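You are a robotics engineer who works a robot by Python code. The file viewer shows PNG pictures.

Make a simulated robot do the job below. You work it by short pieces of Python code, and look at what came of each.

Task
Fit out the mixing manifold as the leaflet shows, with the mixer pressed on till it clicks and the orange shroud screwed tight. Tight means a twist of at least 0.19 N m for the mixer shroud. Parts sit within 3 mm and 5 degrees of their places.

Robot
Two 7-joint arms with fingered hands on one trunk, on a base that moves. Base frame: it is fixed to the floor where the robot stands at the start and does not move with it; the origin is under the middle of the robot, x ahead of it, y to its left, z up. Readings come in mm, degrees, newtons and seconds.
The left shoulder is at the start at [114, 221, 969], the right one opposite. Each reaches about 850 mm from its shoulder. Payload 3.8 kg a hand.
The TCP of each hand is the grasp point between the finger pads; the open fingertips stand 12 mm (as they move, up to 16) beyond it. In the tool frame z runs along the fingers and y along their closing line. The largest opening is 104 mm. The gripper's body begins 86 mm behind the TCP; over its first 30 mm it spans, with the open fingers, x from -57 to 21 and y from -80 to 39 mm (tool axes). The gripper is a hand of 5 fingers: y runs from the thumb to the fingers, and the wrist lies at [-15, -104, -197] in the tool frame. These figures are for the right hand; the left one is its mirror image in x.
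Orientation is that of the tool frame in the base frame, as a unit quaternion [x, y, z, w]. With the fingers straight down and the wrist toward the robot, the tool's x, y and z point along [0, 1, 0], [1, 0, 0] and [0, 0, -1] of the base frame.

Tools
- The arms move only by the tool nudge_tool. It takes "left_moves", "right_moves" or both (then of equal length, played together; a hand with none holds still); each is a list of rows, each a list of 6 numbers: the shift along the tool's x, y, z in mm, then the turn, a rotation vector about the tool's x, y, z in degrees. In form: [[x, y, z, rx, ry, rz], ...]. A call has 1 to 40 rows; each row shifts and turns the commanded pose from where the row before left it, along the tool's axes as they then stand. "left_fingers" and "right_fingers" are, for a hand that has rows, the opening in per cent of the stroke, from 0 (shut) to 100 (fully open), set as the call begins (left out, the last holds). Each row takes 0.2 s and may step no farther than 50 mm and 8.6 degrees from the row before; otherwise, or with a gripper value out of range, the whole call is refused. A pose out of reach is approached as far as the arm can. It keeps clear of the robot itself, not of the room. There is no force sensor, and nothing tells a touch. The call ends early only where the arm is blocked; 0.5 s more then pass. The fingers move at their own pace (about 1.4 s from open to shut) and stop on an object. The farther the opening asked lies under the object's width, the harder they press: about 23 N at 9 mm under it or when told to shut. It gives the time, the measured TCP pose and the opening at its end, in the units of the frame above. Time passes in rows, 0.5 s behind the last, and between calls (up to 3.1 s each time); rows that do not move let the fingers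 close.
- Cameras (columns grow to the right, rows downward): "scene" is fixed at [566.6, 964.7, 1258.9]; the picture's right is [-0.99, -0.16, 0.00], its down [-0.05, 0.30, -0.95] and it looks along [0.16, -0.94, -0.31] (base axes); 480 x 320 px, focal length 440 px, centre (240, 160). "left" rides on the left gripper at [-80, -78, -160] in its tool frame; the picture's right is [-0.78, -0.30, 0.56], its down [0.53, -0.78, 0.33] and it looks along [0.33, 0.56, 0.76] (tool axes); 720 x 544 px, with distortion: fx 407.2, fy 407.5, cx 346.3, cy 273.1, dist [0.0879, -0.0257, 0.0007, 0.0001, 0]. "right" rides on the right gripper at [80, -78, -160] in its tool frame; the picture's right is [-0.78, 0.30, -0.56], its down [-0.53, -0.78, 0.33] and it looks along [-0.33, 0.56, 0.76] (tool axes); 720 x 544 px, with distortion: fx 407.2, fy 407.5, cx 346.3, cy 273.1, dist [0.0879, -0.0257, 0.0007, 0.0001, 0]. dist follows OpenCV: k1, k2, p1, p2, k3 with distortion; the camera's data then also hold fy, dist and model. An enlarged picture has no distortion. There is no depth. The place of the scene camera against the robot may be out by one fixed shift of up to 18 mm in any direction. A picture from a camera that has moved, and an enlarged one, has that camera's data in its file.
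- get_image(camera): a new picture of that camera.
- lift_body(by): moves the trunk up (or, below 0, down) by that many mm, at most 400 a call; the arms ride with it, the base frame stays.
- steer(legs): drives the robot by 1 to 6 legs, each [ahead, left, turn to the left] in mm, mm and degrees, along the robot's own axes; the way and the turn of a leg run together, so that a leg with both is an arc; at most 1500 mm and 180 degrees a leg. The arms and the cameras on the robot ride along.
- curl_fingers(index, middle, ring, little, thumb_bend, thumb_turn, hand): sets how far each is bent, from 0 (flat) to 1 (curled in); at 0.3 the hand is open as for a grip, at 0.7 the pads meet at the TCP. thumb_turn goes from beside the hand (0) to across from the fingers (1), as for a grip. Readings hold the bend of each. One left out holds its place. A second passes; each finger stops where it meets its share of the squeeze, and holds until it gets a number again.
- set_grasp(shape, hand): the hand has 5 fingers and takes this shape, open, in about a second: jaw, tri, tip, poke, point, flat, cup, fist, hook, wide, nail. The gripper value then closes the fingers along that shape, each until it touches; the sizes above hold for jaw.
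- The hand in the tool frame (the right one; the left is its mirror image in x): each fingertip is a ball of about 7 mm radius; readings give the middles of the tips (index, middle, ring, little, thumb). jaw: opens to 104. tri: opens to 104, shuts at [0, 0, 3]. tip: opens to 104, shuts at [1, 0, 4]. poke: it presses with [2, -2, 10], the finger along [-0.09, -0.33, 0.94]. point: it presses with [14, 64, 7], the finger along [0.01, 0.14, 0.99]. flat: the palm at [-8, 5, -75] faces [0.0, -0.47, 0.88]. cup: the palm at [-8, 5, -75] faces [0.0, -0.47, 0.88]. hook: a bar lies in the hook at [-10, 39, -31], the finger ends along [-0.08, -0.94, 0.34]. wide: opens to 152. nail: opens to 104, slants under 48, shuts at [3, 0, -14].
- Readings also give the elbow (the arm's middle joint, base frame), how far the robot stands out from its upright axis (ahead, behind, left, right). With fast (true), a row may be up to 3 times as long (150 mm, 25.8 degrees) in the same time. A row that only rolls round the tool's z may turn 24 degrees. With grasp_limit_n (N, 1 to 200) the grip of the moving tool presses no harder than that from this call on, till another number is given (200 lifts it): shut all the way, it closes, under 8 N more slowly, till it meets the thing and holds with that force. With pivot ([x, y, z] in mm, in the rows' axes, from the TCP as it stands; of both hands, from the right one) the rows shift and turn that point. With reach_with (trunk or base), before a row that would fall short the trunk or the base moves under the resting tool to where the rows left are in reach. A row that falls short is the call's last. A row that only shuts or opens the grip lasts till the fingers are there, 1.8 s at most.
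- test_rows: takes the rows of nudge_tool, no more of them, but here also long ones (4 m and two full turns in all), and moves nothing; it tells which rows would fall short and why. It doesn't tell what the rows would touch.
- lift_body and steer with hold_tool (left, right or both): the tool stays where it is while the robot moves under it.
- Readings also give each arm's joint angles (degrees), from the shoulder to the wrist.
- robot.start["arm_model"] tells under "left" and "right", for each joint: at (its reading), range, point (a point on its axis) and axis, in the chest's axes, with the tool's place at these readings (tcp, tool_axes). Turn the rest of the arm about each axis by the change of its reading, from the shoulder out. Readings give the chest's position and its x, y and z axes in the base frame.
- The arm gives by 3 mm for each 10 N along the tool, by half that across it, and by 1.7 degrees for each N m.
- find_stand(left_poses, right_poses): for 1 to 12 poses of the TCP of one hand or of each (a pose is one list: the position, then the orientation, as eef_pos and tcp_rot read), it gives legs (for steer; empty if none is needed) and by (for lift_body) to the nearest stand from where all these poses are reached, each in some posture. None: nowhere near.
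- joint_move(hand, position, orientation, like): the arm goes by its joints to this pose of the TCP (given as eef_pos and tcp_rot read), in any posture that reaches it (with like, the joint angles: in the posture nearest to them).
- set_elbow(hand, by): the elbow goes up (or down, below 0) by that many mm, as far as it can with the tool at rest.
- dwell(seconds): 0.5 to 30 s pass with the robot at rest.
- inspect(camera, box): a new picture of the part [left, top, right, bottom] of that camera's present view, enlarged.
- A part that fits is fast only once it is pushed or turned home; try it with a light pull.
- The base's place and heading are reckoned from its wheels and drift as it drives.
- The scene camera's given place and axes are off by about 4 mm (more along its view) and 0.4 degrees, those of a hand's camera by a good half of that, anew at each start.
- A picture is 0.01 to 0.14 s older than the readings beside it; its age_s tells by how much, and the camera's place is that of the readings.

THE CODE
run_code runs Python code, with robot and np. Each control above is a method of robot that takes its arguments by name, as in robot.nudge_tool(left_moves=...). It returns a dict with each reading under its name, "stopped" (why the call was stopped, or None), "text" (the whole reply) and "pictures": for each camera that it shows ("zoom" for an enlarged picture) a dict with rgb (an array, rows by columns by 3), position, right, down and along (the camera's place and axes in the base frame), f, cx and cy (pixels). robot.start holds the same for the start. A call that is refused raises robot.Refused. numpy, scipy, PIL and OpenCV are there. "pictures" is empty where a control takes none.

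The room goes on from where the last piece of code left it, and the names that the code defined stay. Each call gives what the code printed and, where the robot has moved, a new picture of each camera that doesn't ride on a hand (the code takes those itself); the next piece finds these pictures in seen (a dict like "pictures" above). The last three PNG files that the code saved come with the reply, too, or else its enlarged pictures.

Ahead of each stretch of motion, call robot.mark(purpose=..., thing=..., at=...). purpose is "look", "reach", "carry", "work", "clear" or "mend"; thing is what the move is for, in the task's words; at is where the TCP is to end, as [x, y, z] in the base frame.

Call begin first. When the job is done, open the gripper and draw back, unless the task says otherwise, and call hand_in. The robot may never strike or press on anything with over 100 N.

Request:
begin()

```text
The code runs in /workdir/runs/start0.
t: 0.0
left_eef_pos: [486.9, 343.2, 1152.5]
left_tcp_rot: [0.707, 0.707, 0.0, 0.0]
left_width: 103.9
left_shape: jaw
left_bend: [0.3, 0.3, 0.3, 0.3, 0.3, 0.97]
left_fingertips: [[-5.8, 58.4, 2.9], [11.8, 59.7, 3.5], [28.0, 59.8, 0.3], [43.1, 57.7, -19.3], [0.2, -59.3, 1.6]]
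left_joint angles: [145.0, 61.3, -61.6, 88.7, 87.5, -115.2, 26.4]
left_elbow: [243.4, 463.5, 1071.9]
right_eef_pos: [506.2, -112.2, 1169.5]
right_tcp_rot: [0.707, 0.707, 0.0, 0.0]
right_width: 103.6
right_shape: jaw
right_bend: [0.3, 0.3, 0.3, 0.3, 0.3, 0.97]
right_fingertips: [[5.6, 57.9, 2.8], [-10.9, 58.6, 4.2], [-28.4, 59.3, 0.2], [-43.0, 56.5, -17.9], [-0.2, -59.1, 1.9]]
right_joint angles: [147.4, 30.5, -63.9, 84.4, -93.9, 115.2, -127.2]
right_elbow: [320.4, -344.9, 1134.3]
trunk travel left (down, up): [-75.0, 381.0]
robot x, y, heading: [0.8, -2.6, 0.2]
stands out: [582.0, 316.0, 536.0, 425.0]
chest position: [77.1, -0.7, 984.1]
chest axes: [[0.9295, 0.0, -0.3689], [0.0, 1.0, -0.0001], [0.3689, 0.0001, 0.9295]]
at 0 s; pictures: scene
```

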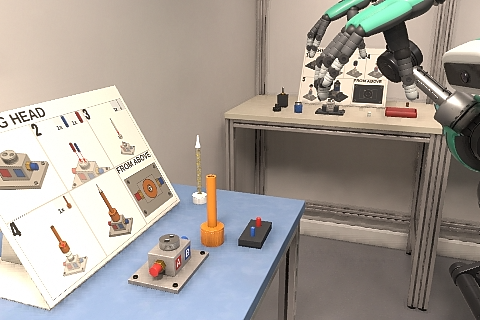

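```python
from PIL import Image
import json
print({k:(v if k!='pictures' else None) for k,v in robot.start.items()})
def save(p,n):
    Image.fromarray(np.asarray(p['rgb']).astype(np.uint8)).save(n)
r=robot.inspect(camera='scene',box=[0,80,190,310]); save(r['pictures']['zoom'],'a.png')
print({k:v for k,v in r['pictures']['zoom'].items() if k!='rgb'}, r['pictures']['zoom']['rgb'].shape)
r=robot.inspect(camera='scene',box=[120,120,300,300]); save(r['pictures']['zoom'],'b.png')
r=robot.inspect(camera='scene',box=[260,30,440,150]); save(r['pictures']['zoom'],'c.png')
```

```text
{'stopped': None, 'text': 't: 0.0\nleft_eef_pos: [486.9, 343.2, 1152.5]\nleft_tcp_rot: [0.707, 0.707, 0.0, 0.0]\nleft_width: 103.9\nleft_shape: jaw\nleft_bend: [0.3, 0.3, 0.3, 0.3, 0.3, 0.97]\nleft_fingertips: [[-5.8, 58.4, 2.9], [11.8, 59.7, 3.5], [28.0, 59.8, 0.3], [43.1, 57.7, -19.3], [0.2, -59.3, 1.6]]\nleft_joint angles: [145.0, 61.3, -61.6, 88.7, 87.5, -115.2, 26.4]\nleft_elbow: [243.4, 463.5, 1071.9]\nright_eef_pos: [506.2, -112.2, 1169.5]\nright_tcp_rot: [0.707, 0.707, 0.0, 0.0]\nright_width: 103.6\nright_shape: jaw\nright_bend: [0.3, 0.3, 0.3, 0.3, 0.3, 0.97]\nright_fingertips: [[5.6, 57.9, 2.8], [-10.9, 58.6, 4.2], [-28.4, 59.3, 0.2], [-43.0, 56.5, -17.9], [-0.2, -59.1, 1.9]]\nright_joint angles: [147.4, 30.5, -63.9, 84.4, -93.9, 115.2, -127.2]\nright_elbow: [320.4, -344.9, 1134.3]\ntrunk travel left (down, up): [-75.0, 381.0]\nrobot x, y, heading: [0.8, -2.6, 0.2]\nstands out: [582.0, 316.0, 536.0, 425.0]\nchest position: [77.1, -0.7, 984.1]\nchest axes: [[0.9295, 0.0, -0.3689], [0.0, 1.0, -0.0001], [0.3689, 0.0001, 0.9295]]', 't': 0.0, 'left_eef_pos': [486.9, 343.2, 1152.5], 'left_tcp_rot': [0.707, 0.707, 0.0, 0.0], 'left_width': 103.9, 'left_shape': 'jaw', 'left_bend': [0.3, 0.3, 0.3, 0.3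, 0.3, 0.97], 'left_fingertips': [[-5.8, 58.4, 2.9], [11.8, 59.7, 3.5], [28.0, 59.8, 0.3], [43.1, 57.7, -19.3], [0.2, -59.3, 1.6]], 'left_joint angles': [145.0, 61.3, -61.6, 88.7, 87.5, -115.2, 26.4], 'left_elbow': [243.4, 463.5, 1071.9], 'right_eef_pos': [506.2, -112.2, 1169.5], 'right_tcp_rot': [0.707, 0.707, 0.0, 0.0], 'right_width': 103.6, 'right_shape': 'jaw', 'right_bend': [0.3, 0.3, 0.3, 0.3, 0.3, 0.97], 'right_fingertips': [[5.6, 57.9, 2.8], [-10.9, 58.6, 4.2], [-28.4, 59.3, 0.2], [-43.0, 56.5, -17.9], [-0.2, -59.1, 1.9]], 'right_joint angles': [147.4, 30.5, -63.9, 84.4, -93.9, 115.2, -127.2], 'right_elbow': [320.4, -344.9, 1134.3], 'trunk travel left (down, up)': [-75.0, 381.0], 'robot x, y, heading': [0.8, -2.6, 0.2], 'stands out': [582.0, 316.0, 536.0, 425.0], 'chest position': [77.1, -0.7, 984.1], 'chest axes': [[0.9295, 0.0, -0.3689], [0.0, 1.0, -0.0001], [0.3689, 0.0001, 0.9295]], 'pictures': None, 'arm_model': {'left': {'at': [144.97, 61.3, -61.56, 88.73, 87.47, -115.17, 26.42], 'range': [[-66.0, 170.0], [-23.0, 147.0], [-147.0, 147.0], [2.0, 144.0], [-164.0, 164.0], [-115.0, 115.0], [-172.0, 172.0]], 'point': [[39.6, 152.0, 0.2], [39.6, 221.0, 0.2], [63.7, 297.9, 34.6], [121.6, 464.7, 141.8], [135.8, 448.6, 248.7], [148.9, 358.8, 452.4], [195.9, 358.8, 423.8]], 'axis': [[0.0, -1.0, -0.0001], [-0.819, -0.0001, 0.5737], [-0.2755, -0.8772, -0.3933], [0.9599, -0.2286, -0.1624], [-0.0586, 0.4028, -0.9134], [-0.2316, -0.8955, -0.38], [-0.854, 0.0001, 0.5203]], 'slides': [False, False, False, False, False, False, False], 'tcp': [318.7, 343.8, 307.6], 'tool_axes': [[0.0001, 1.0, 0.0], [0.9295, -0.0001, 0.3688], [0.3688, 0.0, -0.9295]]}, 'right': {'at': [147.36, 30.48, -63.93, 84.39, -93.86, 115.16, -127.2], 'range': [[-66.0, 170.0], [-23.0, 147.0], [-147.0, 147.0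], [2.0, 144.0], [-164.0, 164.0], [-115.0, 115.0], [-172.0, 172.0]], 'point': [[39.6, -152.1, 0.1], [39.6, -221.2, 0.1], [80.3, -265.6, 63.7], [171.6, -346.4, 230.5], [177.4, -287.9, 322.3], [159.9, -127.1, 475.9], [206.8, -127.1, 447.3]], 'axis': [[0.0, -1.0, -0.0001], [0.8422, 0.0001, -0.5391], [0.4646, -0.5072, 0.7258], [-0.8767, -0.3787, 0.2966], [-0.0785, 0.7209, 0.6886], [-0.4145, 0.6046, -0.6802], [0.854, 0.0001, -0.5203]], 'slides': [False, False, False, False, False, False, False], 'tcp': [329.7, -112.1, 331.1], 'tool_axes': [[-0.0001, 1.0, 0.0001], [0.9295, 0.0, 0.3689], [0.3689, 0.0001, -0.9295]]}}}
{'position': array([ 566.6,  964.7, 1258.9]), 'right': array([-0.9863, -0.1648,  0.    ]), 'down': array([-0.0504,  0.3016, -0.9521]), 'along': array([ 0.1569, -0.9391, -0.3058]), 'f': 611.6, 'cx': 333.9, 'cy': 111.3, 'age_s': 0.069} (320, 480, 3)
at 0 s; pictures: a.png, b.png, c.png
```

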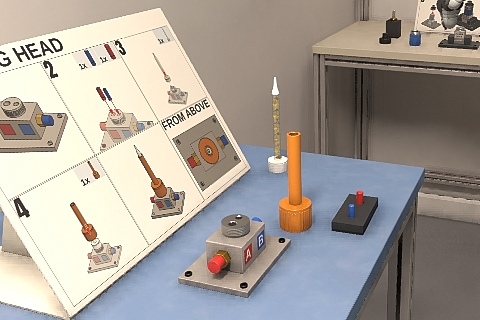

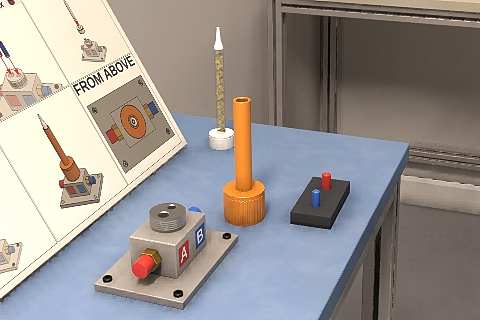

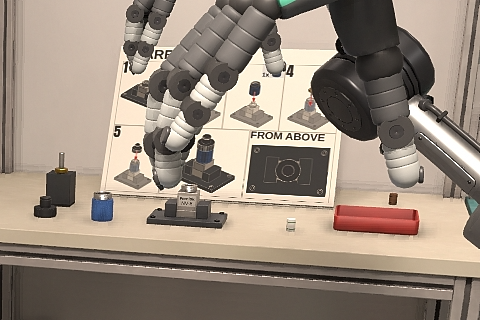

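```python
def zoom(cam,box,n,scale=2):
    r=robot.inspect(camera=cam,box=box); p=r['pictures']['zoom']
    im=Image.fromarray(np.asarray(p['rgb']).astype(np.uint8))
    if scale!=1: im=im.resize((im.width*scale,im.height*scale),Image.LANCZOS)
    im.save(n); return p
zoom('scene',[0,100,120,200],'a.png')
zoom('scene',[60,90,180,200],'b.png')
zoom('scene',[20,170,150,290],'c.png')
```

```text
at 0 s; pictures: a.png, b.png, c.png
```

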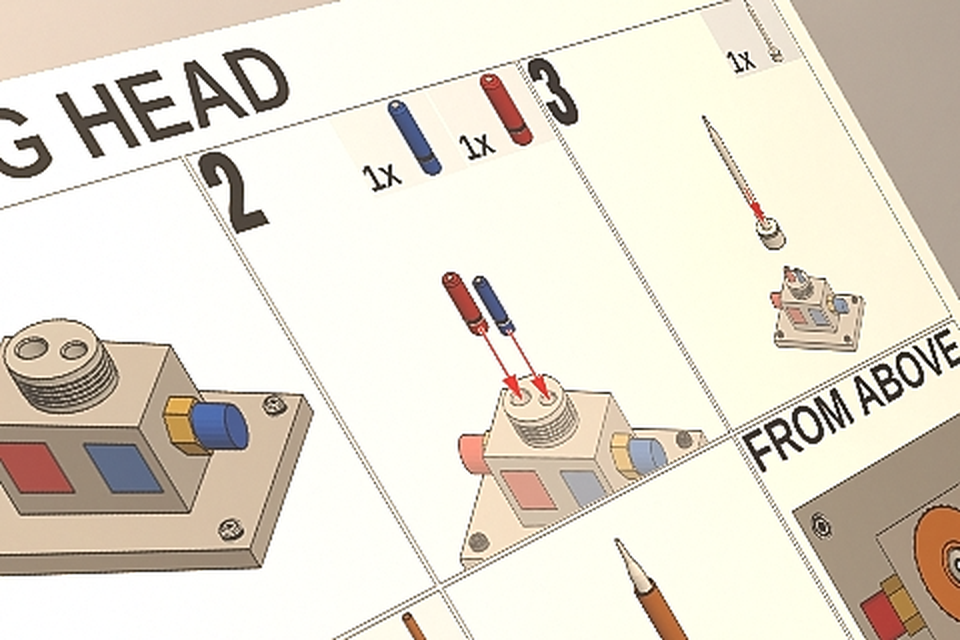

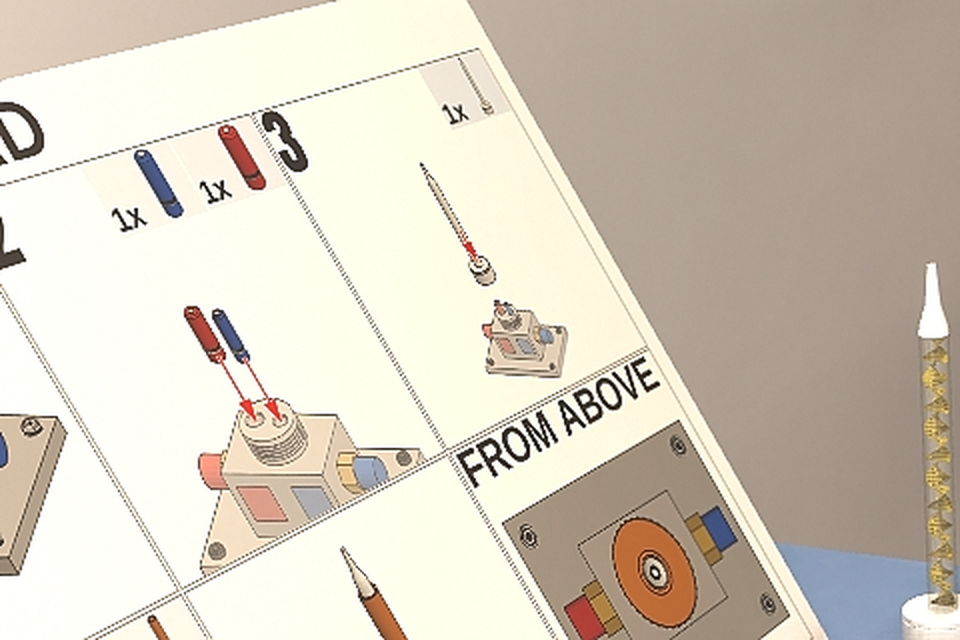

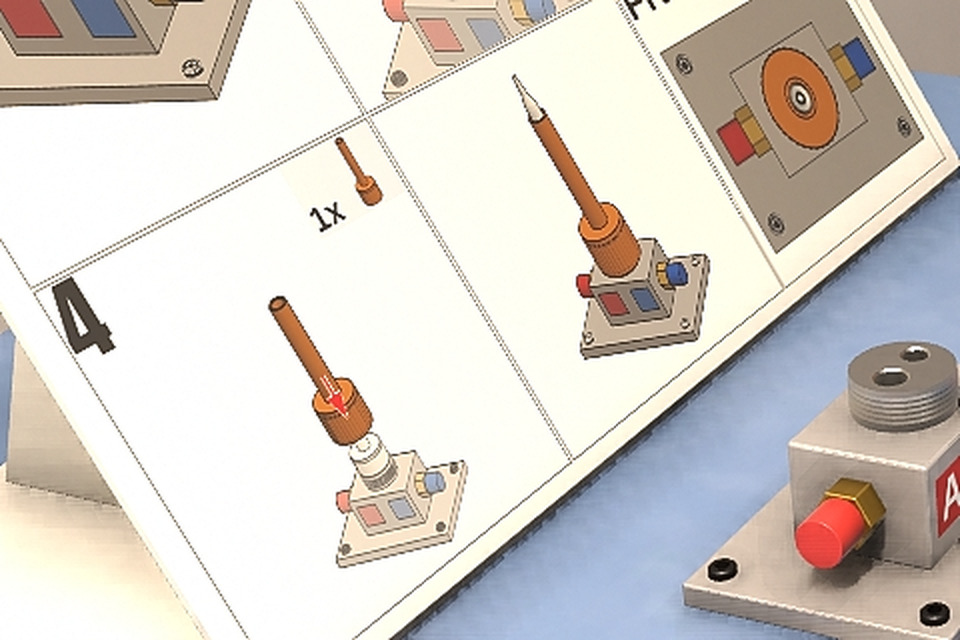

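```python
L0=robot.get_image(camera='left')['pictures']['left']; save(L0,'a.png')
R0=robot.get_image(camera='right')['pictures']['right']; save(R0,'b.png')
for p in (L0,R0): print({k:v for k,v in p.items() if k!='rgb'})
```

```text
{'position': array([ 412. ,  262.5, 1312.8]), 'right': array([-0.2972, -0.7756, -0.5569]), 'down': array([-0.7759,  0.5361, -0.3325]), 'along': array([ 0.5565,  0.3333, -0.761 ]), 'f': 407.2, 'cx': 346.3, 'cy': 273.1, 'fy': 407.5, 'dist': array([ 0.0879, -0.0257,  0.0007,  0.0001,  0.    ]), 'model': 'radial', 'age_s': 0.036}
{'position': array([ 426.8,  -29. , 1328.4]), 'right': array([ 0.2955, -0.7757,  0.5577]), 'down': array([-0.7771, -0.5346, -0.332 ]), 'along': array([ 0.5557, -0.3353, -0.7607]), 'f': 407.2, 'cx': 346.3, 'cy': 273.1, 'fy': 407.5, 'dist': array([ 0.0879, -0.0257,  0.0007,  0.0001,  0.    ]), 'model': 'radial', 'age_s': 0.041}
at 0 s; pictures: a.png, b.png
```

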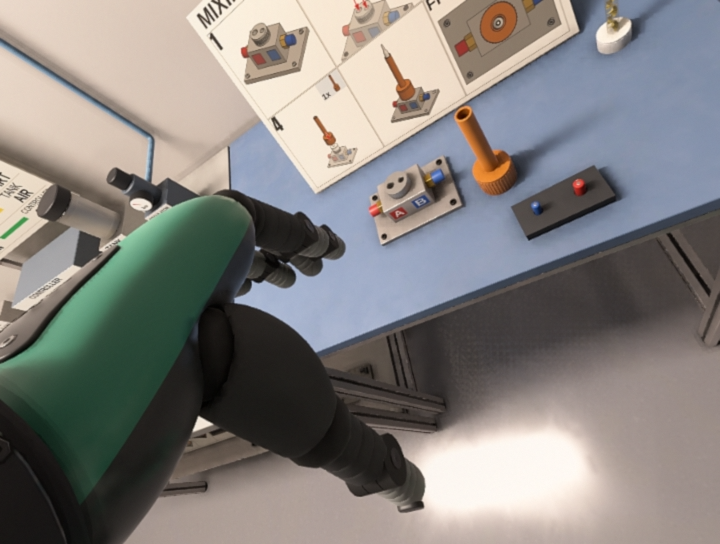

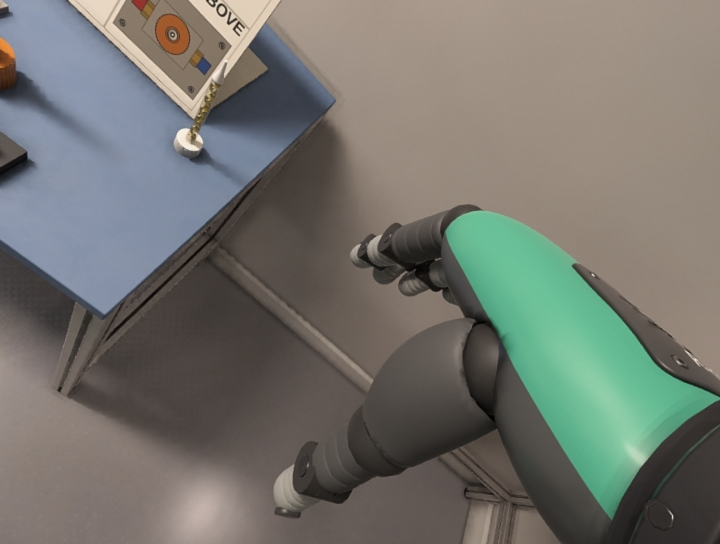

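```python
import cv2
from scipy.spatial.transform import Rotation as Rot
Z={}
def zoom(cam,box,n,scale=2,key=None):
    r=robot.inspect(camera=cam,box=box); p=dict(r['pictures']['zoom'])
    im=Image.fromarray(np.asarray(p['rgb']).astype(np.uint8))
    if scale!=1: im=im.resize((int(im.width*scale),int(im.height*scale)),Image.LANCZOS)
    im.save(n); p['scale']=scale
    if key: Z[key]=p
    print(n,key,im.size,{k:(np.round(v,4) if not isinstance(v,str) else v) for k,v in p.items() if k!='rgb'})
    return p
zoom('left',[355,140,475,250],'a.png',1.5,'Lman')
zoom('left',[505,150,625,250],'b.png',1.5,'Lrack')
zoom('scene',[125,220,215,300],'c.png',2,'Sman')
```

```text
a.png Lman (1080, 819) {'position': array([ 412. ,  262.5, 1312.8]), 'right': array([-0.2972, -0.7756, -0.5569]), 'down': array([-0.7759,  0.5361, -0.3325]), 'along': array([ 0.5565,  0.3333, -0.761 ]), 'f': np.float64(2042.5), 'cx': np.float64(18.3), 'cy': np.float64(661.5), 'age_s': np.float64(0.036), 'scale': np.float64(1.5)}
b.png Lrack (1080, 819) {'position': array([ 412. ,  262.5, 1312.8]), 'right': array([-0.2972, -0.7756, -0.5569]), 'down': array([-0.7759,  0.5361, -0.3325]), 'along': array([ 0.5565,  0.3333, -0.761 ]), 'f': np.float64(2262.6), 'cx': np.float64(-822.0), 'cy': np.float64(671.2), 'age_s': np.float64(0.036), 'scale': np.float64(1.5)}
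c.png Sman (960, 640) {'position': array([ 566.6,  964.7, 1258.9]), 'right': array([-0.9863, -0.1648,  0.    ]), 'down': array([-0.0504,  0.3016, -0.9521]), 'along': array([ 0.1569, -0.9391, -0.3058]), 'f': np.float64(1758.4), 'cx': np.float64(520.0), 'cy': np.float64(-240.0), 'age_s': np.float64(0.069), 'scale': np.int64(2)}
at 0 s; pictures: a.png, b.png, c.png
```

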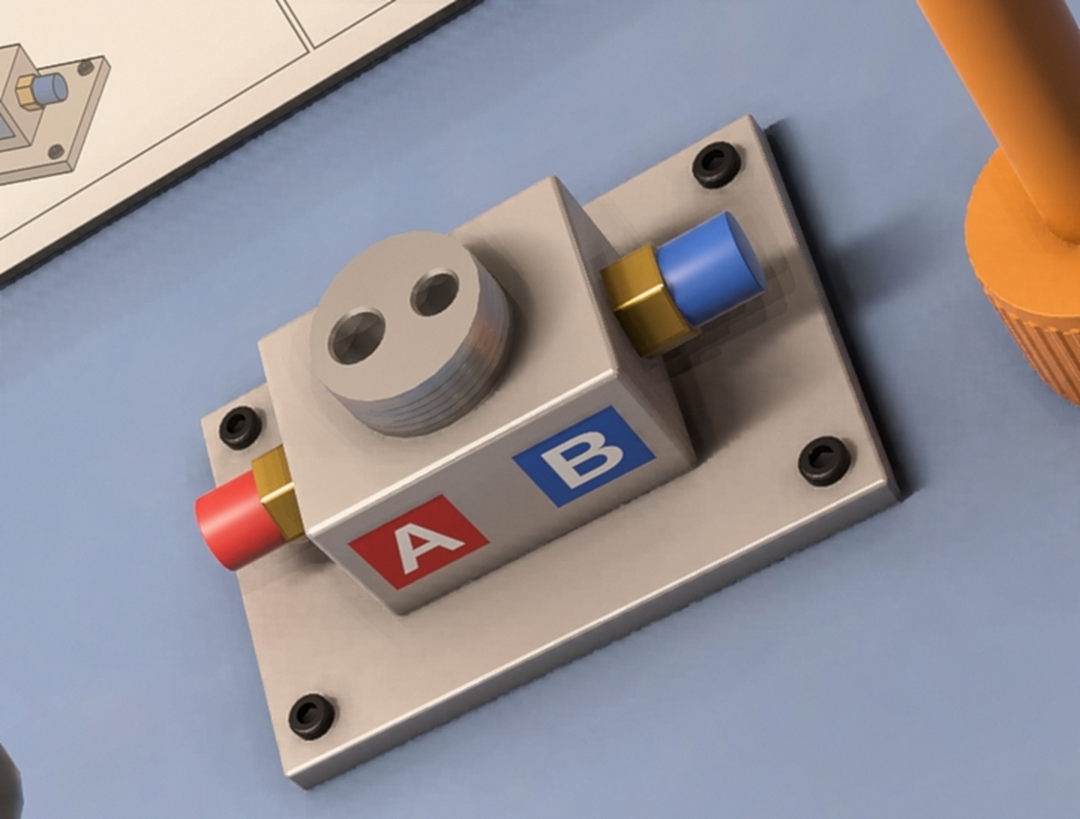

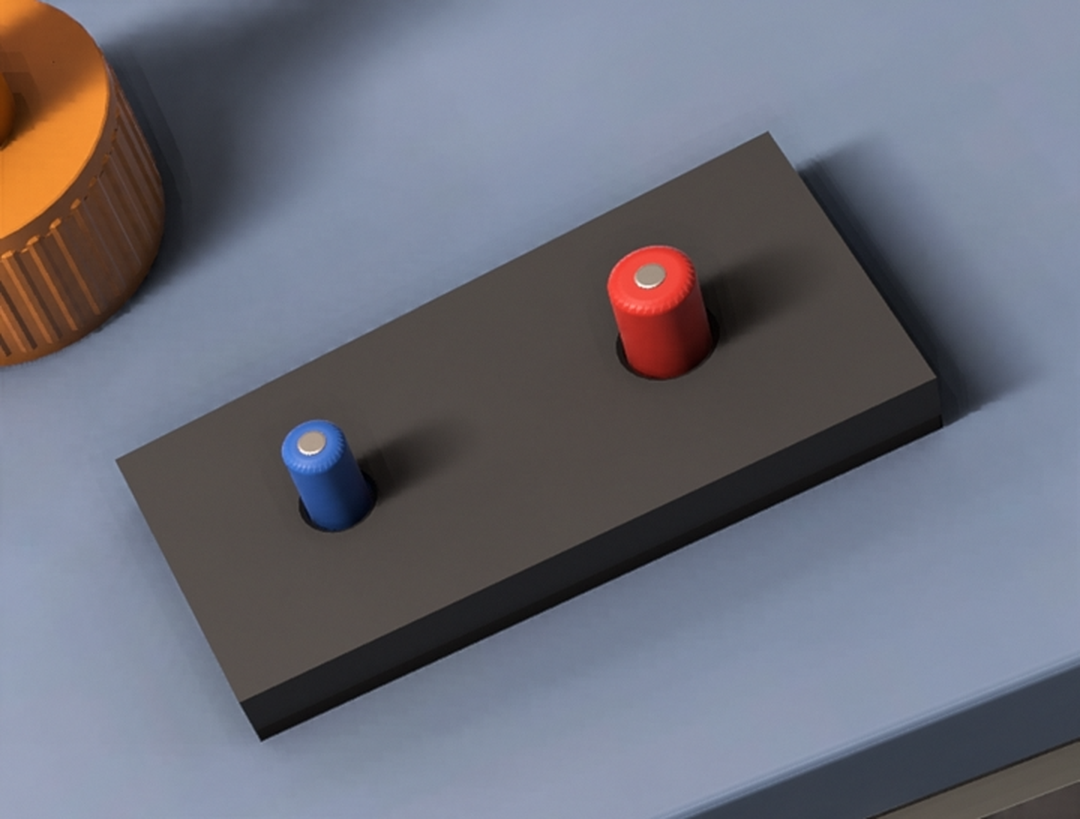

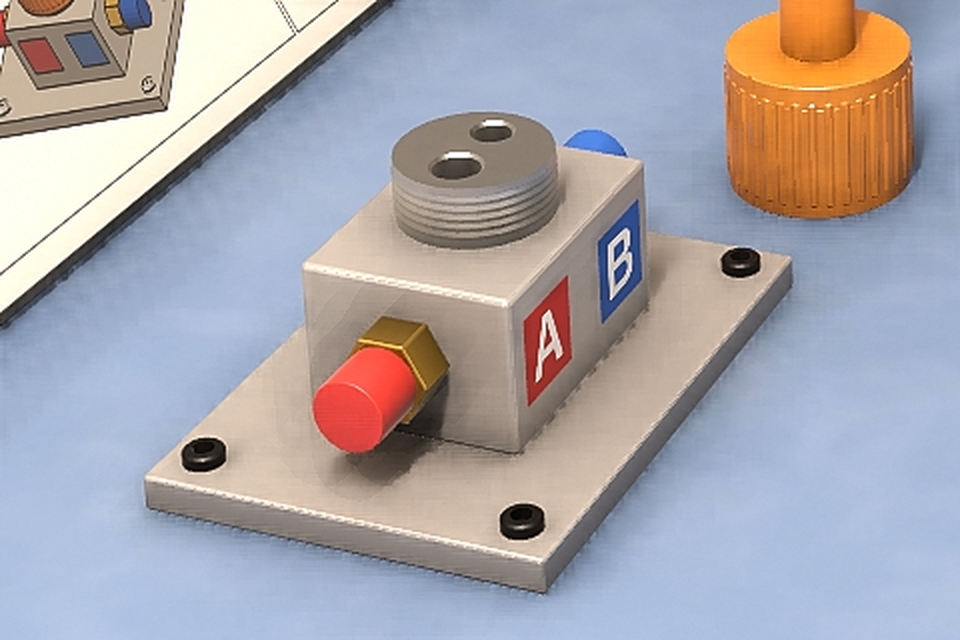

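```python
zoom('scene',[222,205,288,255],'a.png',2,'Srack')
zoom('scene',[150,128,260,210],'b.png',2,'Smix')
zoom('scene',[160,168,270,252],'c.png',2,'Sshr')
```

```text
a.png Srack (960, 640) {'position': array([ 566.6,  964.7, 1258.9]), 'right': array([-0.9863, -0.1648,  0.    ]), 'down': array([-0.0504,  0.3016, -0.9521]), 'along': array([ 0.1569, -0.9391, -0.3058]), 'f': np.float64(2813.4), 'cx': np.float64(144.0), 'cy': np.float64(-288.0), 'age_s': np.float64(0.069), 'scale': np.int64(2)}
b.png Smix (960, 640) {'position': array([ 566.6,  964.7, 1258.9]), 'right': array([-0.9863, -0.1648,  0.    ]), 'down': array([-0.0504,  0.3016, -0.9521]), 'along': array([ 0.1569, -0.9391, -0.3058]), 'f': np.float64(1715.5), 'cx': np.float64(376.6), 'cy': np.float64(124.9), 'age_s': np.float64(0.069), 'scale': np.int64(2)}
c.png Sshr (960, 640) {'position': array([ 566.6,  964.7, 1258.9]), 'right': array([-0.9863, -0.1648,  0.    ]), 'down': array([-0.0504,  0.3016, -0.9521]), 'along': array([ 0.1569, -0.9391, -0.3058]), 'f': np.float64(1674.7), 'cx': np.float64(335.2), 'cy': np.float64(-30.5), 'age_s': np.float64(0.069), 'scale': np.int64(2)}
at 0 s; pictures: a.png, b.png, c.png
```

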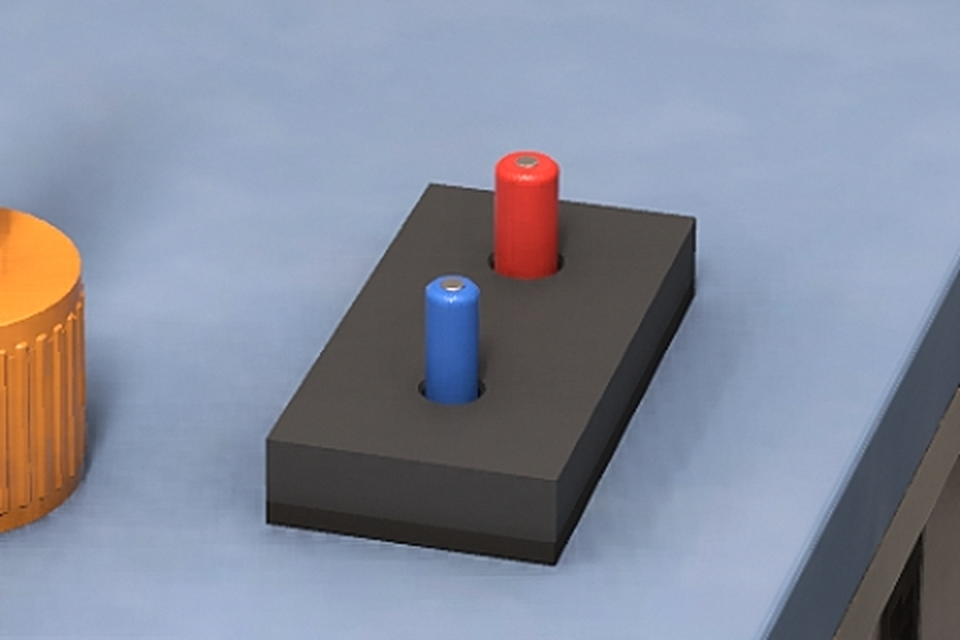

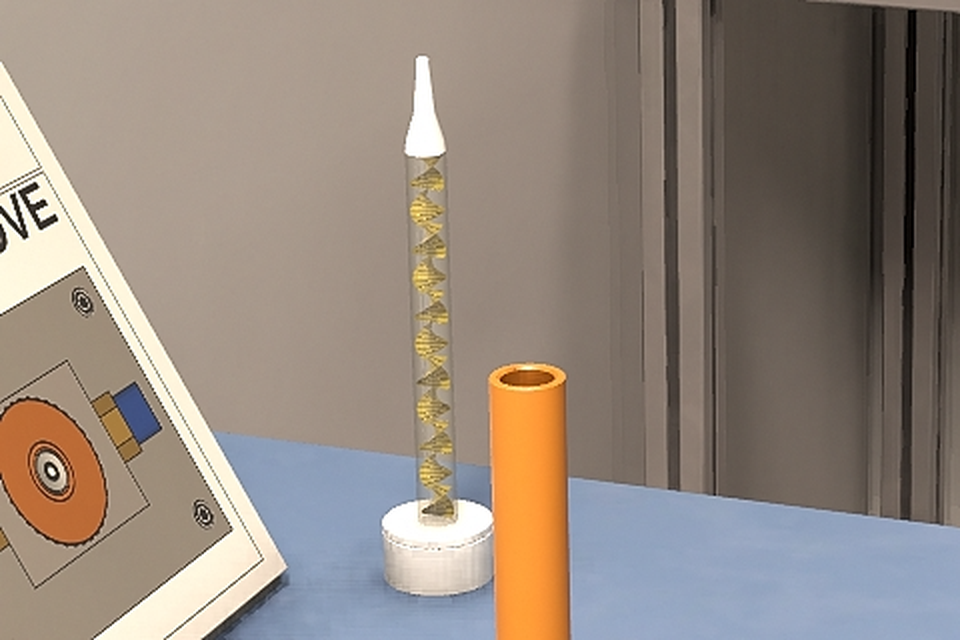

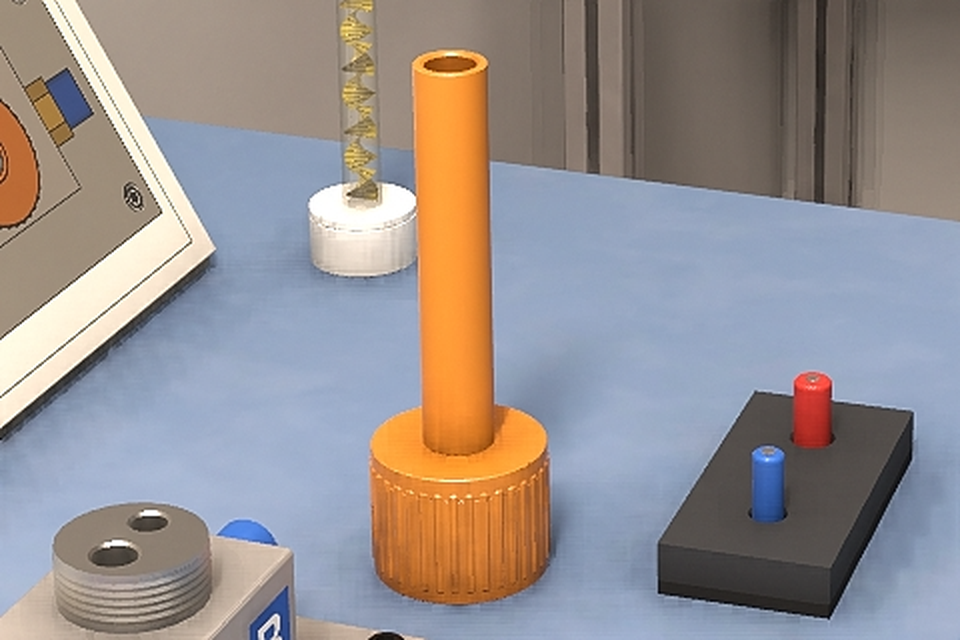

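```python
zoom('left',[430,95,550,205],'a.png',1.5,'Lshr')
zoom('left',[555,0,675,90],'b.png',1.5,'Lmix')
zoom('right',[140,50,270,165],'c.png',1.5,'Rmix')
```

```text
a.png Lshr (1080, 819) {'position': array([ 412. ,  262.5, 1312.8]), 'right': array([-0.2972, -0.7756, -0.5569]), 'down': array([-0.7759,  0.5361, -0.3325]), 'along': array([ 0.5565,  0.3333, -0.761 ]), 'f': np.float64(2056.0), 'cx': np.float64(-351.1), 'cy': np.float64(883.1), 'age_s': np.float64(0.036), 'scale': np.float64(1.5)}
b.png Lmix (1080, 819) {'position': array([ 412. ,  262.5, 1312.8]), 'right': array([-0.2972, -0.7756, -0.5569]), 'down': array([-0.7759,  0.5361, -0.3325]), 'along': array([ 0.5565,  0.3333, -0.761 ]), 'f': np.float64(2554.5), 'cx': np.float64(-1246.1), 'cy': np.float64(1638.7), 'age_s': np.float64(0.036), 'scale': np.float64(1.5)}
c.png Rmix (1080, 819) {'position': array([ 426.8,  -29. , 1328.4]), 'right': array([ 0.2955, -0.7757,  0.5577]), 'down': array([-0.7771, -0.5346, -0.332 ]), 'along': array([ 0.5557, -0.3353, -0.7607]), 'f': np.float64(1984.4), 'cx': np.float64(1032.2), 'cy': np.float64(1060.5), 'age_s': np.float64(0.041), 'scale': np.float64(1.5)}
at 0 s; pictures: a.png, b.png, c.png
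```

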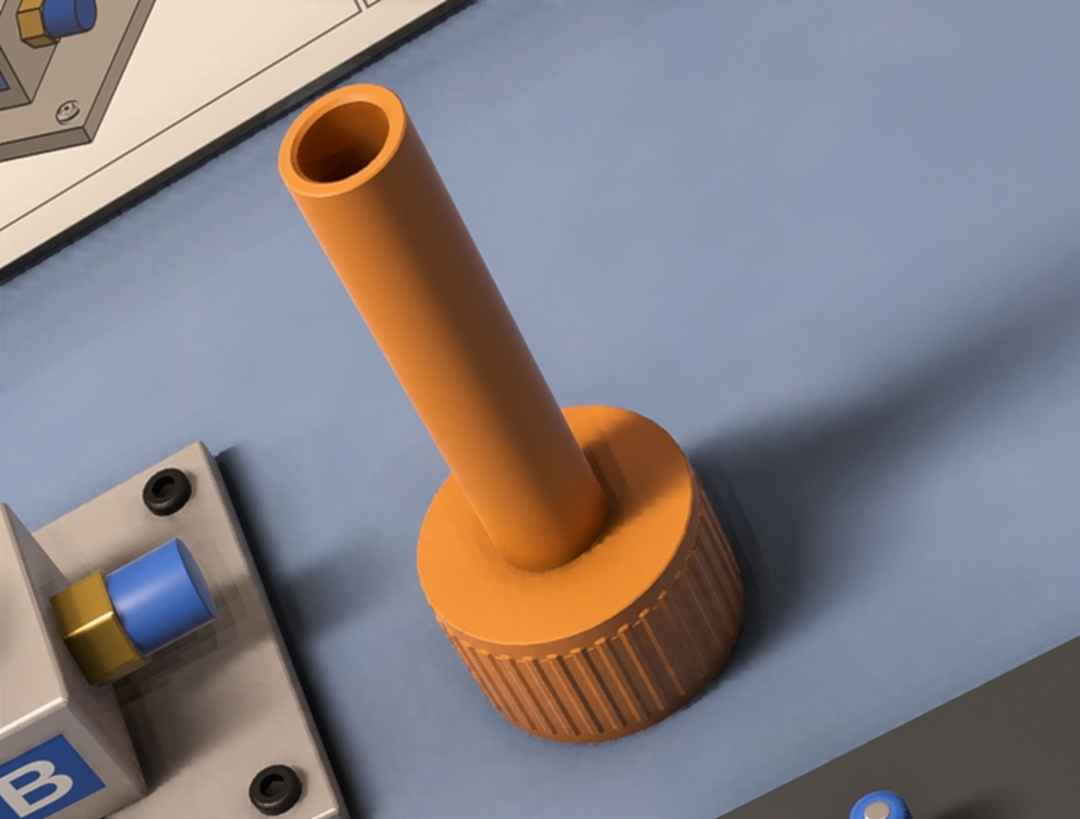

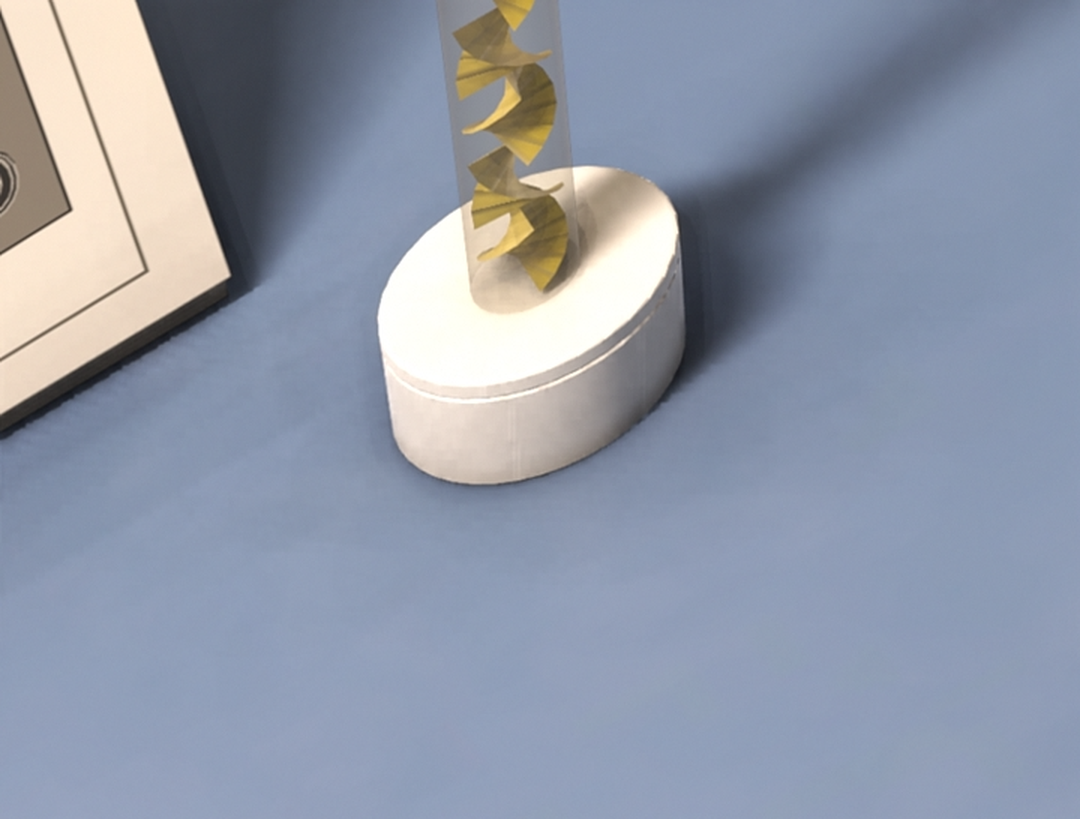

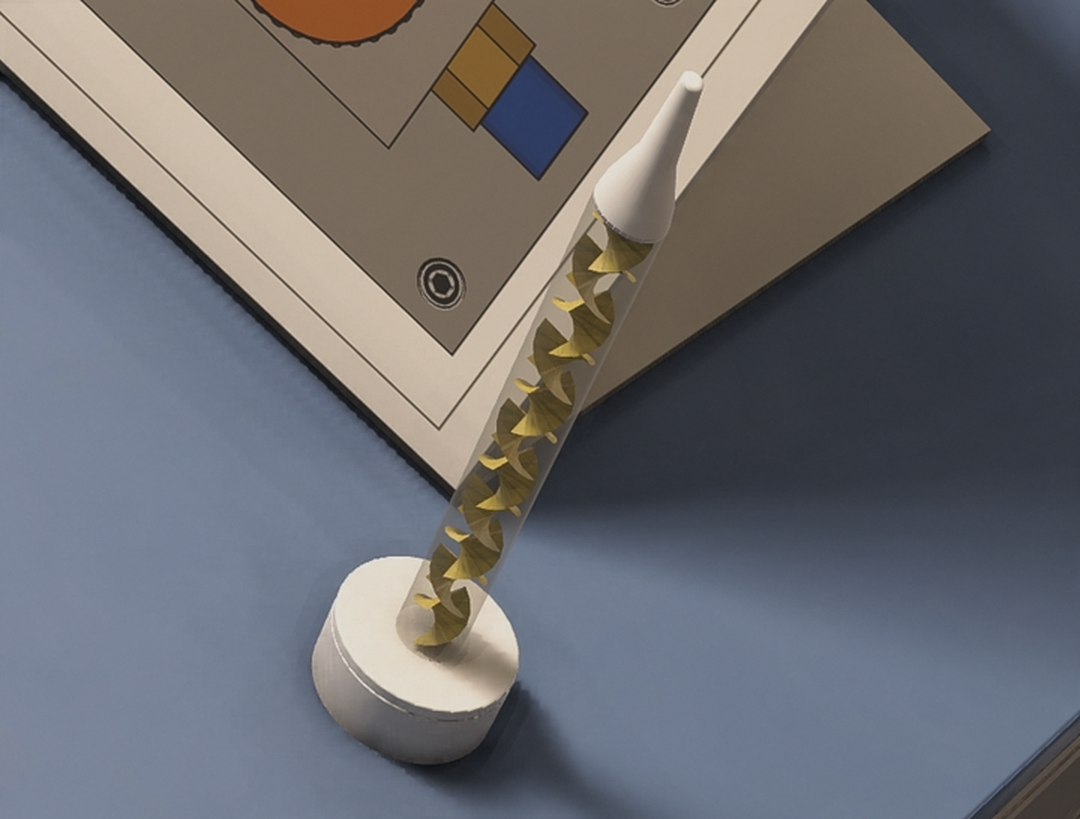

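```python
zoom('scene',[100,100,150,160],'a.png',2)
zoom('scene',[180,180,220,210],'b.png',2)
zoom('right',[165,120,215,165],'c.png',1.5)
```

```text
a.png None (960, 640) {'position': array([ 566.6,  964.7, 1258.9]), 'right': array([-0.9863, -0.1648,  0.    ]), 'down': array([-0.0504,  0.3016, -0.9521]), 'along': array([ 0.1569, -0.9391, -0.3058]), 'f': np.float64(2344.5), 'cx': np.float64(853.3), 'cy': np.float64(320.0), 'age_s': np.float64(0.069), 'scale': np.int64(2)}
b.png None (960, 640) {'position': array([ 566.6,  964.7, 1258.9]), 'right': array([-0.9863, -0.1648,  0.    ]), 'down': array([-0.0504,  0.3016, -0.9521]), 'along': array([ 0.1569, -0.9391, -0.3058]), 'f': np.float64(4689.0), 'cx': np.float64(666.7), 'cy': np.float64(-213.3), 'age_s': np.float64(0.069), 'scale': np.int64(2)}
c.png None (1080, 819) {'position': array([ 426.8,  -29. , 1328.4]), 'right': array([ 0.2955, -0.7757,  0.5577]), 'down': array([-0.7771, -0.5346, -0.332 ]), 'along': array([ 0.5557, -0.3353, -0.7607]), 'f': np.float64(5021.7), 'cx': np.float64(2250.3), 'cy': np.float64(1852.5), 'age_s': np.float64(0.041), 'scale': np.float64(1.5)}
at 0 s; pictures: a.png, b.png, c.png
```

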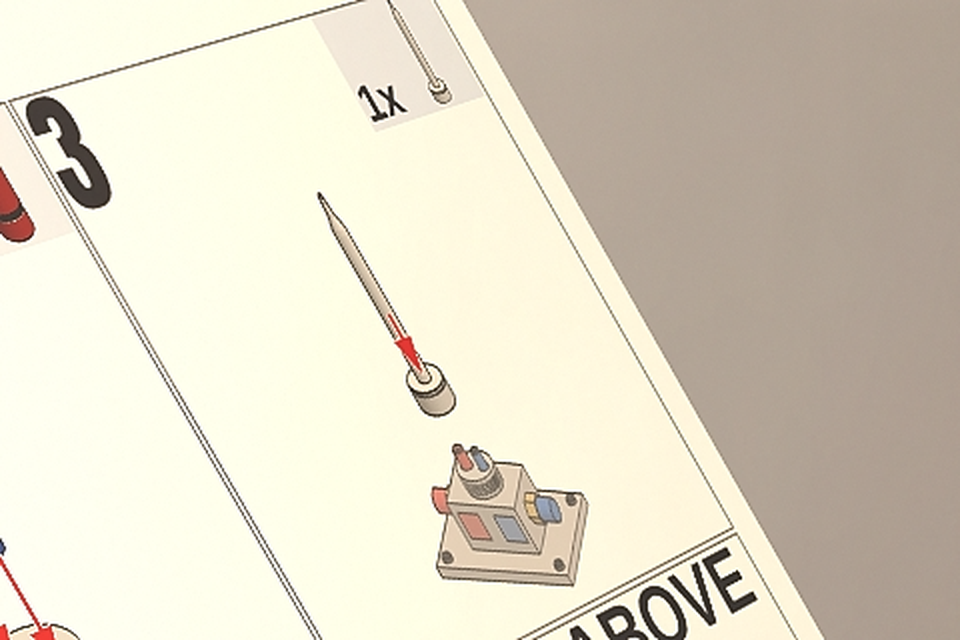

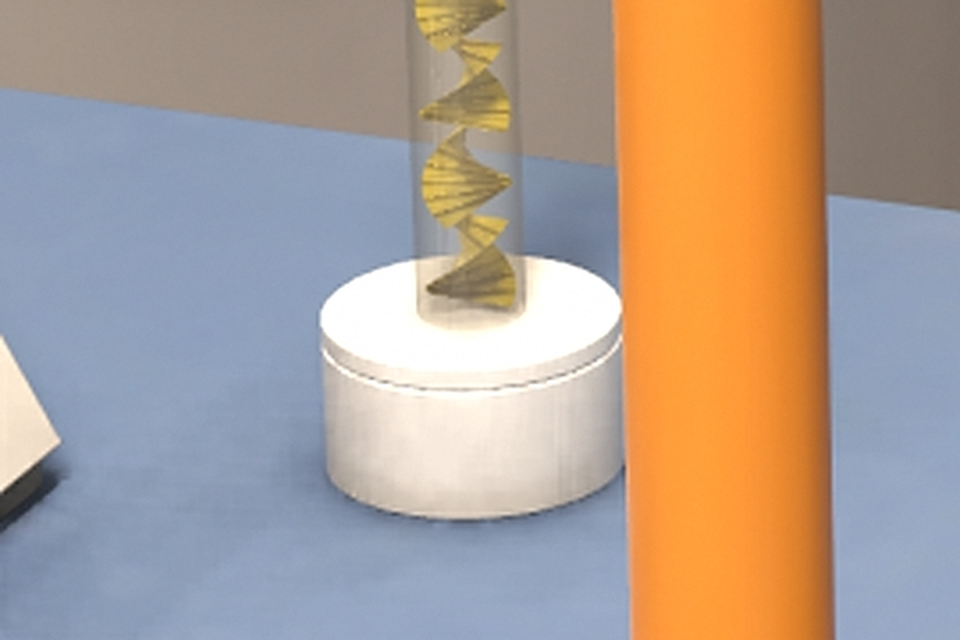

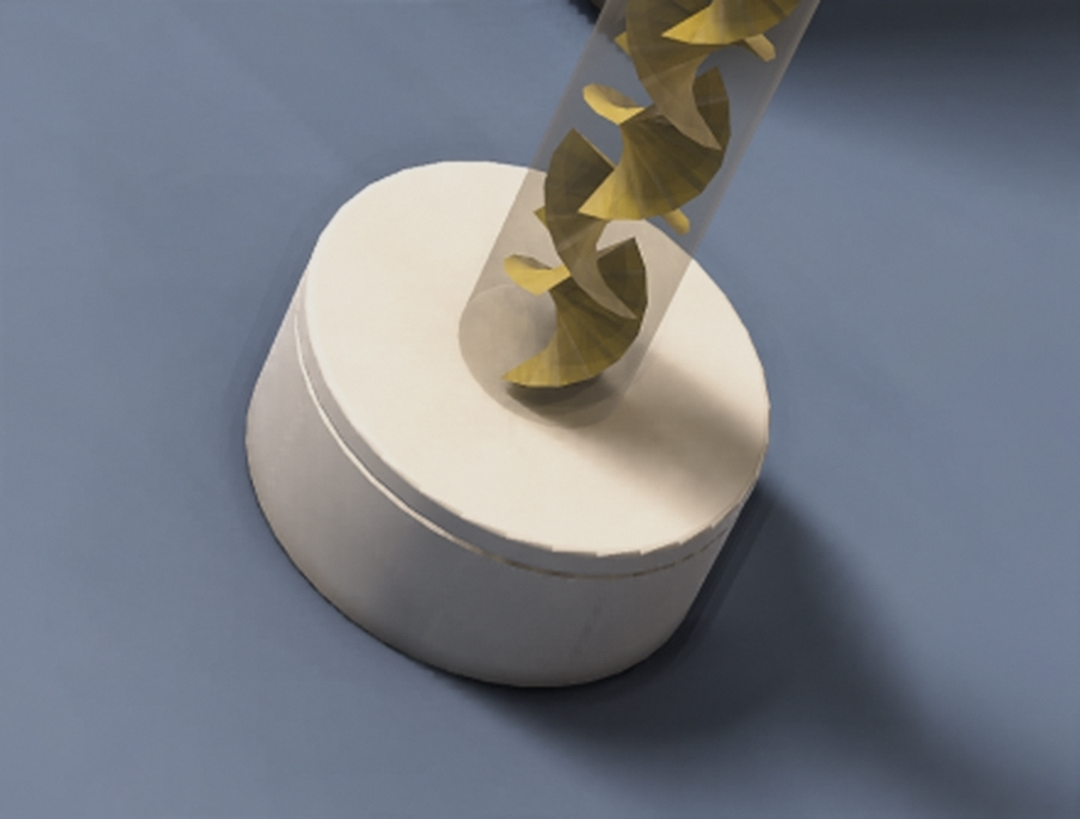

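```python
np.set_printoptions(precision=2,suppress=True,linewidth=150)
def ray(p,u,v):
    s=p.get('scale',1); u=u/s; v=v/s
    if 'dist' in p and p['dist'] is not None:
        K=np.array([[p['f'],0,p['cx']],[0,p.get('fy',p['f']),p['cy']],[0,0,1]])
        x,y=cv2.undistortPoints(np.array([[[u,v]]],float),K,np.array(p['dist'],float))[0,0]
    else:
        x=(u-p['cx'])/p['f']; y=(v-p['cy'])/p['f']
    d=np.array(p['right'])*x+np.array(p['down'])*y+np.array(p['along'])
    return np.array(p['position'],float),d/np.linalg.norm(d)
def proj(p,X):
    d=np.array(X,float)-p['position']; s=p.get('scale',1)
    x=d@p['right']/(d@p['along']); y=d@p['down']/(d@p['along'])
    if 'dist' in p:
        k1,k2,p1,p2,k3=p['dist']; r2=x*x+y*y; c=1+k1*r2+k2*r2*r2
        x,y=x*c+2*p1*x*y+p2*(r2+2*x*x), y*c+p1*(r2+2*y*y)+2*p2*x*y
    return np.array([(x*p['f']+p['cx'])*s,(y*p.get('fy',p['f'])+p['cy'])*s])
def tri(*obs):
    A=np.zeros((3,3));b=np.zeros(3);rs=[]
    for p,u,v in obs:
        if isinstance(p,str):p=Z[p]
        o,d=ray(p,u,v);M=np.eye(3)-np.outer(d,d);A+=M;b+=M@o;rs.append((o,M))
    X=np.linalg.solve(A,b)
    return X,np.array([np.linalg.norm(M@(X-o)) for o,M in rs])
def onz(p,u,v,z):
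    if isinstance(p,str):p=Z[p]
    o,d=ray(p,u,v);return o+d*(z-o[2])/d[2]
pts={
'holeA':[('Lman',356,336),('Sman',456,165)],
'holeB':[('Lman',435,292),('Sman',491,130)],
'blkFL':[('Lman',309,533),('Sman',510,304)],
'blkFR':[('Lman',615,372),('Sman',643,160)],
'blkBL':[('Lman',259,343),('Sman',304,265)],
'plFL':[('Lman',286,773),('Sman',545,562)],
'plFLb':[('Lman',306,789),('Sman',546,592)],
'plFR':[('Lman',886,481),('Sman',791,257)],
'plBL':[('Lman',202,420),('Sman',146,478)],
'blue':[('Lrack',312,442),('Srack',453,285)],
'red':[('Lrack',650,276),('Srack',527,162)],
'rkFL':[('Lrack',241,702),('Srack',557,480)],
'rkFLb':[('Lrack',262,741),('Srack',555,565)],
'rkBL':[('Lrack',117,460),('Srack',267,438)],
'rkFR':[('Lrack',936,377),('Srack',696,218)],
'rkBR':[('Lrack',768,131),('Srack',431,183)],
'shtop':[('Lshr',343,140),('Sshr',450,63)],
'mixtip':[('Rmix',692,80),('Smix',422,58)],
'mixhubLS':[('Lmix',527,277),('Smix',438,522)],
'mixhubLR':[('Lmix',527,277),('Rmix',427,633)],
'mixhubRS':[('Smix',438,522),('Rmix',427,633)],
}
for k,o in pts.items(): print(k,*tri(*o))
```

```text
holeA [792.91 336.32 904.14] [3.13 3.13]
holeB [790.32 320.4  904.11] [3.34 3.34]
blkFL [773.69 363.47 889.45] [2.48 2.48]
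blkFR [762.52 302.46 890.28] [3.08 3.08]
blkBL [819.97 355.78 889.15] [2.96 2.96]
plFL [757.99 396.9  853.75] [1.95 1.95]
plFLb [757.87 396.74 846.58] [2.3 2.3]
plFR [736.39 276.26 854.39] [3.08 3.08]
plBL [846.57 381.68 852.71] [2.6 2.6]
blue [664.68 212.55 878.8 ] [3.22 3.22]
red [658.75 169.32 879.01] [3.54 3.54]
rkFL [645.81 238.01 861.83] [3.07 3.07]
rkFLb [645.91 238.11 848.07] [3.03 3.03]
rkBL [689.49 232.02 861.37] [3.24 3.24]
rkFR [633.81 149.78 862.24] [3.47 3.47]
rkBR [677.41 143.64 861.81] [3.56 3.56]
shtop [741.68 223.4  980.34] [3.93 3.93]
mixtip [ 811.81   40.65 1004.37] [8.25 8.25]
mixhubLS [814.63  37.33 862.99] [4.13 4.13]
mixhubLR [803.34  40.75 864.89] [3.12 3.12]
mixhubRS [810.79  40.81 862.63] [7.51 7.51]
at 0 s; pictures: none, as the robot has not moved
```

```python
def Rdown(psi):
    c,s=np.cos(np.radians(psi)),np.sin(np.radians(psi))
    return np.array([[-s,c,0],[c,s,0],[0,0,-1.]]).T
def pose(p,R): return [float(x) for x in p]+[float(x) for x in Rot.from_matrix(R).as_quat()]
P=[pose([659,169,878],Rdown(-10)),pose([790,328,915],Rdown(-10)),pose([808,40,965],Rdown(-30)),pose([740,223,970],Rdown(30)),
   pose([790,328,1200],Rdown(30)),pose([790,328,1020],Rdown(60)),pose([790,328,1020],Rdown(-30)),pose([790,328,1020],Rdown(-120))]
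r=robot.find_stand(left_poses=P); print(r['text'])
r=robot.find_stand(left_poses=P[:5]); print(r['text'])
# leaflet and table corners
for k,o in {'leafBR':[(L0,579,33),(R0,192,116)],}.items(): print(k,*tri(*o))
for n,(u,v) in {'leafBL':(317,193),'leafBR':(579,33),'edge1':(320,352),'edge2':(715,200)}.items(): print(n,onz(L0,u,v,847))
for n,(u,v) in {'cornerFR':(104,316),'cornerBR':(335,100)}.items(): print(n,onz(R0,u,v,847))
```

```text
legs: [[300.0, 225.0, 0.0]]
by: 100.0
legs: [[225.0, 75.0, 0.0]]
by: 100.0
leafBR [843.28  57.71 855.91] [1.24 1.24]
leafBL [930.28 464.1  847.  ]
leafBR [853.43  53.44 847.  ]
edge1 [663.4  549.66 847.  ]
edge2 [582.64  94.95 847.  ]
cornerFR [558.21  -3.44 847.  ]
cornerBR [1086.85  -97.08  847.  ]
at 0 s; pictures: scene
```

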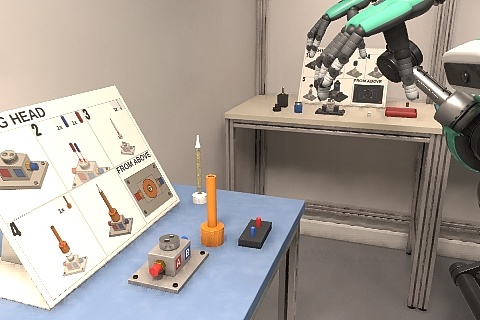

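```python
zoom('scene',[240,160,480,320],'a.png',2,'Sbase')
zoom('right',[0,272,360,544],'b.png',1.5,'Rfloor')
zoom('left',[320,200,720,544],'c.png',1.5,'Lfloor')
for u,v in [(0,543),(150,543),(300,543),(0,400),(63,392)]: print('R',u,v,onz(R0,u,v,0),onz(R0,u,v,300))
for u,v in [(719,543),(570,543),(430,543),(719,400),(707,345),(430,432),(200,490)]: print('L',u,v,onz(L0,u,v,0),onz(L0,u,v,300))
```

```text
a.png Sbase (960, 640) {'position': array([ 566.6,  964.7, 1258.9]), 'right': array([-0.99, -0.16,  0.  ]), 'down': array([-0.05,  0.3 , -0.95]), 'along': array([ 0.16, -0.94, -0.31]), 'f': np.float64(879.2), 'cx': np.float64(0.0), 'cy': np.float64(0.0), 'age_s': np.float64(0.069), 'scale': np.int64(2)}
b.png Rfloor (1080, 819) {'position': array([ 426.8,  -29. , 1328.4]), 'right': array([ 0.3 , -0.78,  0.56]), 'down': array([-0.78, -0.53, -0.33]), 'along': array([ 0.56, -0.34, -0.76]), 'f': np.float64(845.6), 'cx': np.float64(689.2), 'cy': np.float64(2.4), 'age_s': np.float64(0.041), 'scale': np.float64(1.5)}
c.png Lfloor (1080, 819) {'position': array([ 412. ,  262.5, 1312.8]), 'right': array([-0.3 , -0.78, -0.56]), 'down': array([-0.78,  0.54, -0.33]), 'along': array([ 0.56,  0.33, -0.76]), 'f': np.float64(664.6), 'cx': np.float64(137.2), 'cy': np.float64(118.8), 'age_s': np.float64(0.036), 'scale': np.float64(1.5)}
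R 0 543 [272.78 -73.75   0.  ] [307.56 -63.64 300.  ]
R 150 543 [ 348.06 -370.79    0.  ] [ 365.84 -293.61  300.  ]
R 300 543 [ 459.34 -789.5     0.  ] [ 451.99 -617.75  300.  ]
R 0 400 [514.86 107.03   0.  ] [494.97  76.31 300.  ]
R 63 392 [578.39   7.88   0.  ] [544.16  -0.45 300.  ]
L 719 543 [249.06 262.98   0.  ] [286.29 262.87 300.  ]
L 570 543 [319.48 538.43   0.  ] [340.63 475.37 300.  ]
L 430 543 [413.57 894.77   0.  ] [413.21 750.29 300.  ]
L 719 400 [481.12  85.36   0.  ] [465.33 125.84 300.  ]
L 707 345 [591.95  27.21   0.  ] [550.83  80.98 300.  ]
L 430 432 [672.62 763.5    0.  ] [613.07 649.01 300.  ]
L 200 490 [ 873.63 1827.43    0.  ] [ 768.14 1469.81  300.  ]
at 0 s; pictures: a.png, b.png, c.png
```

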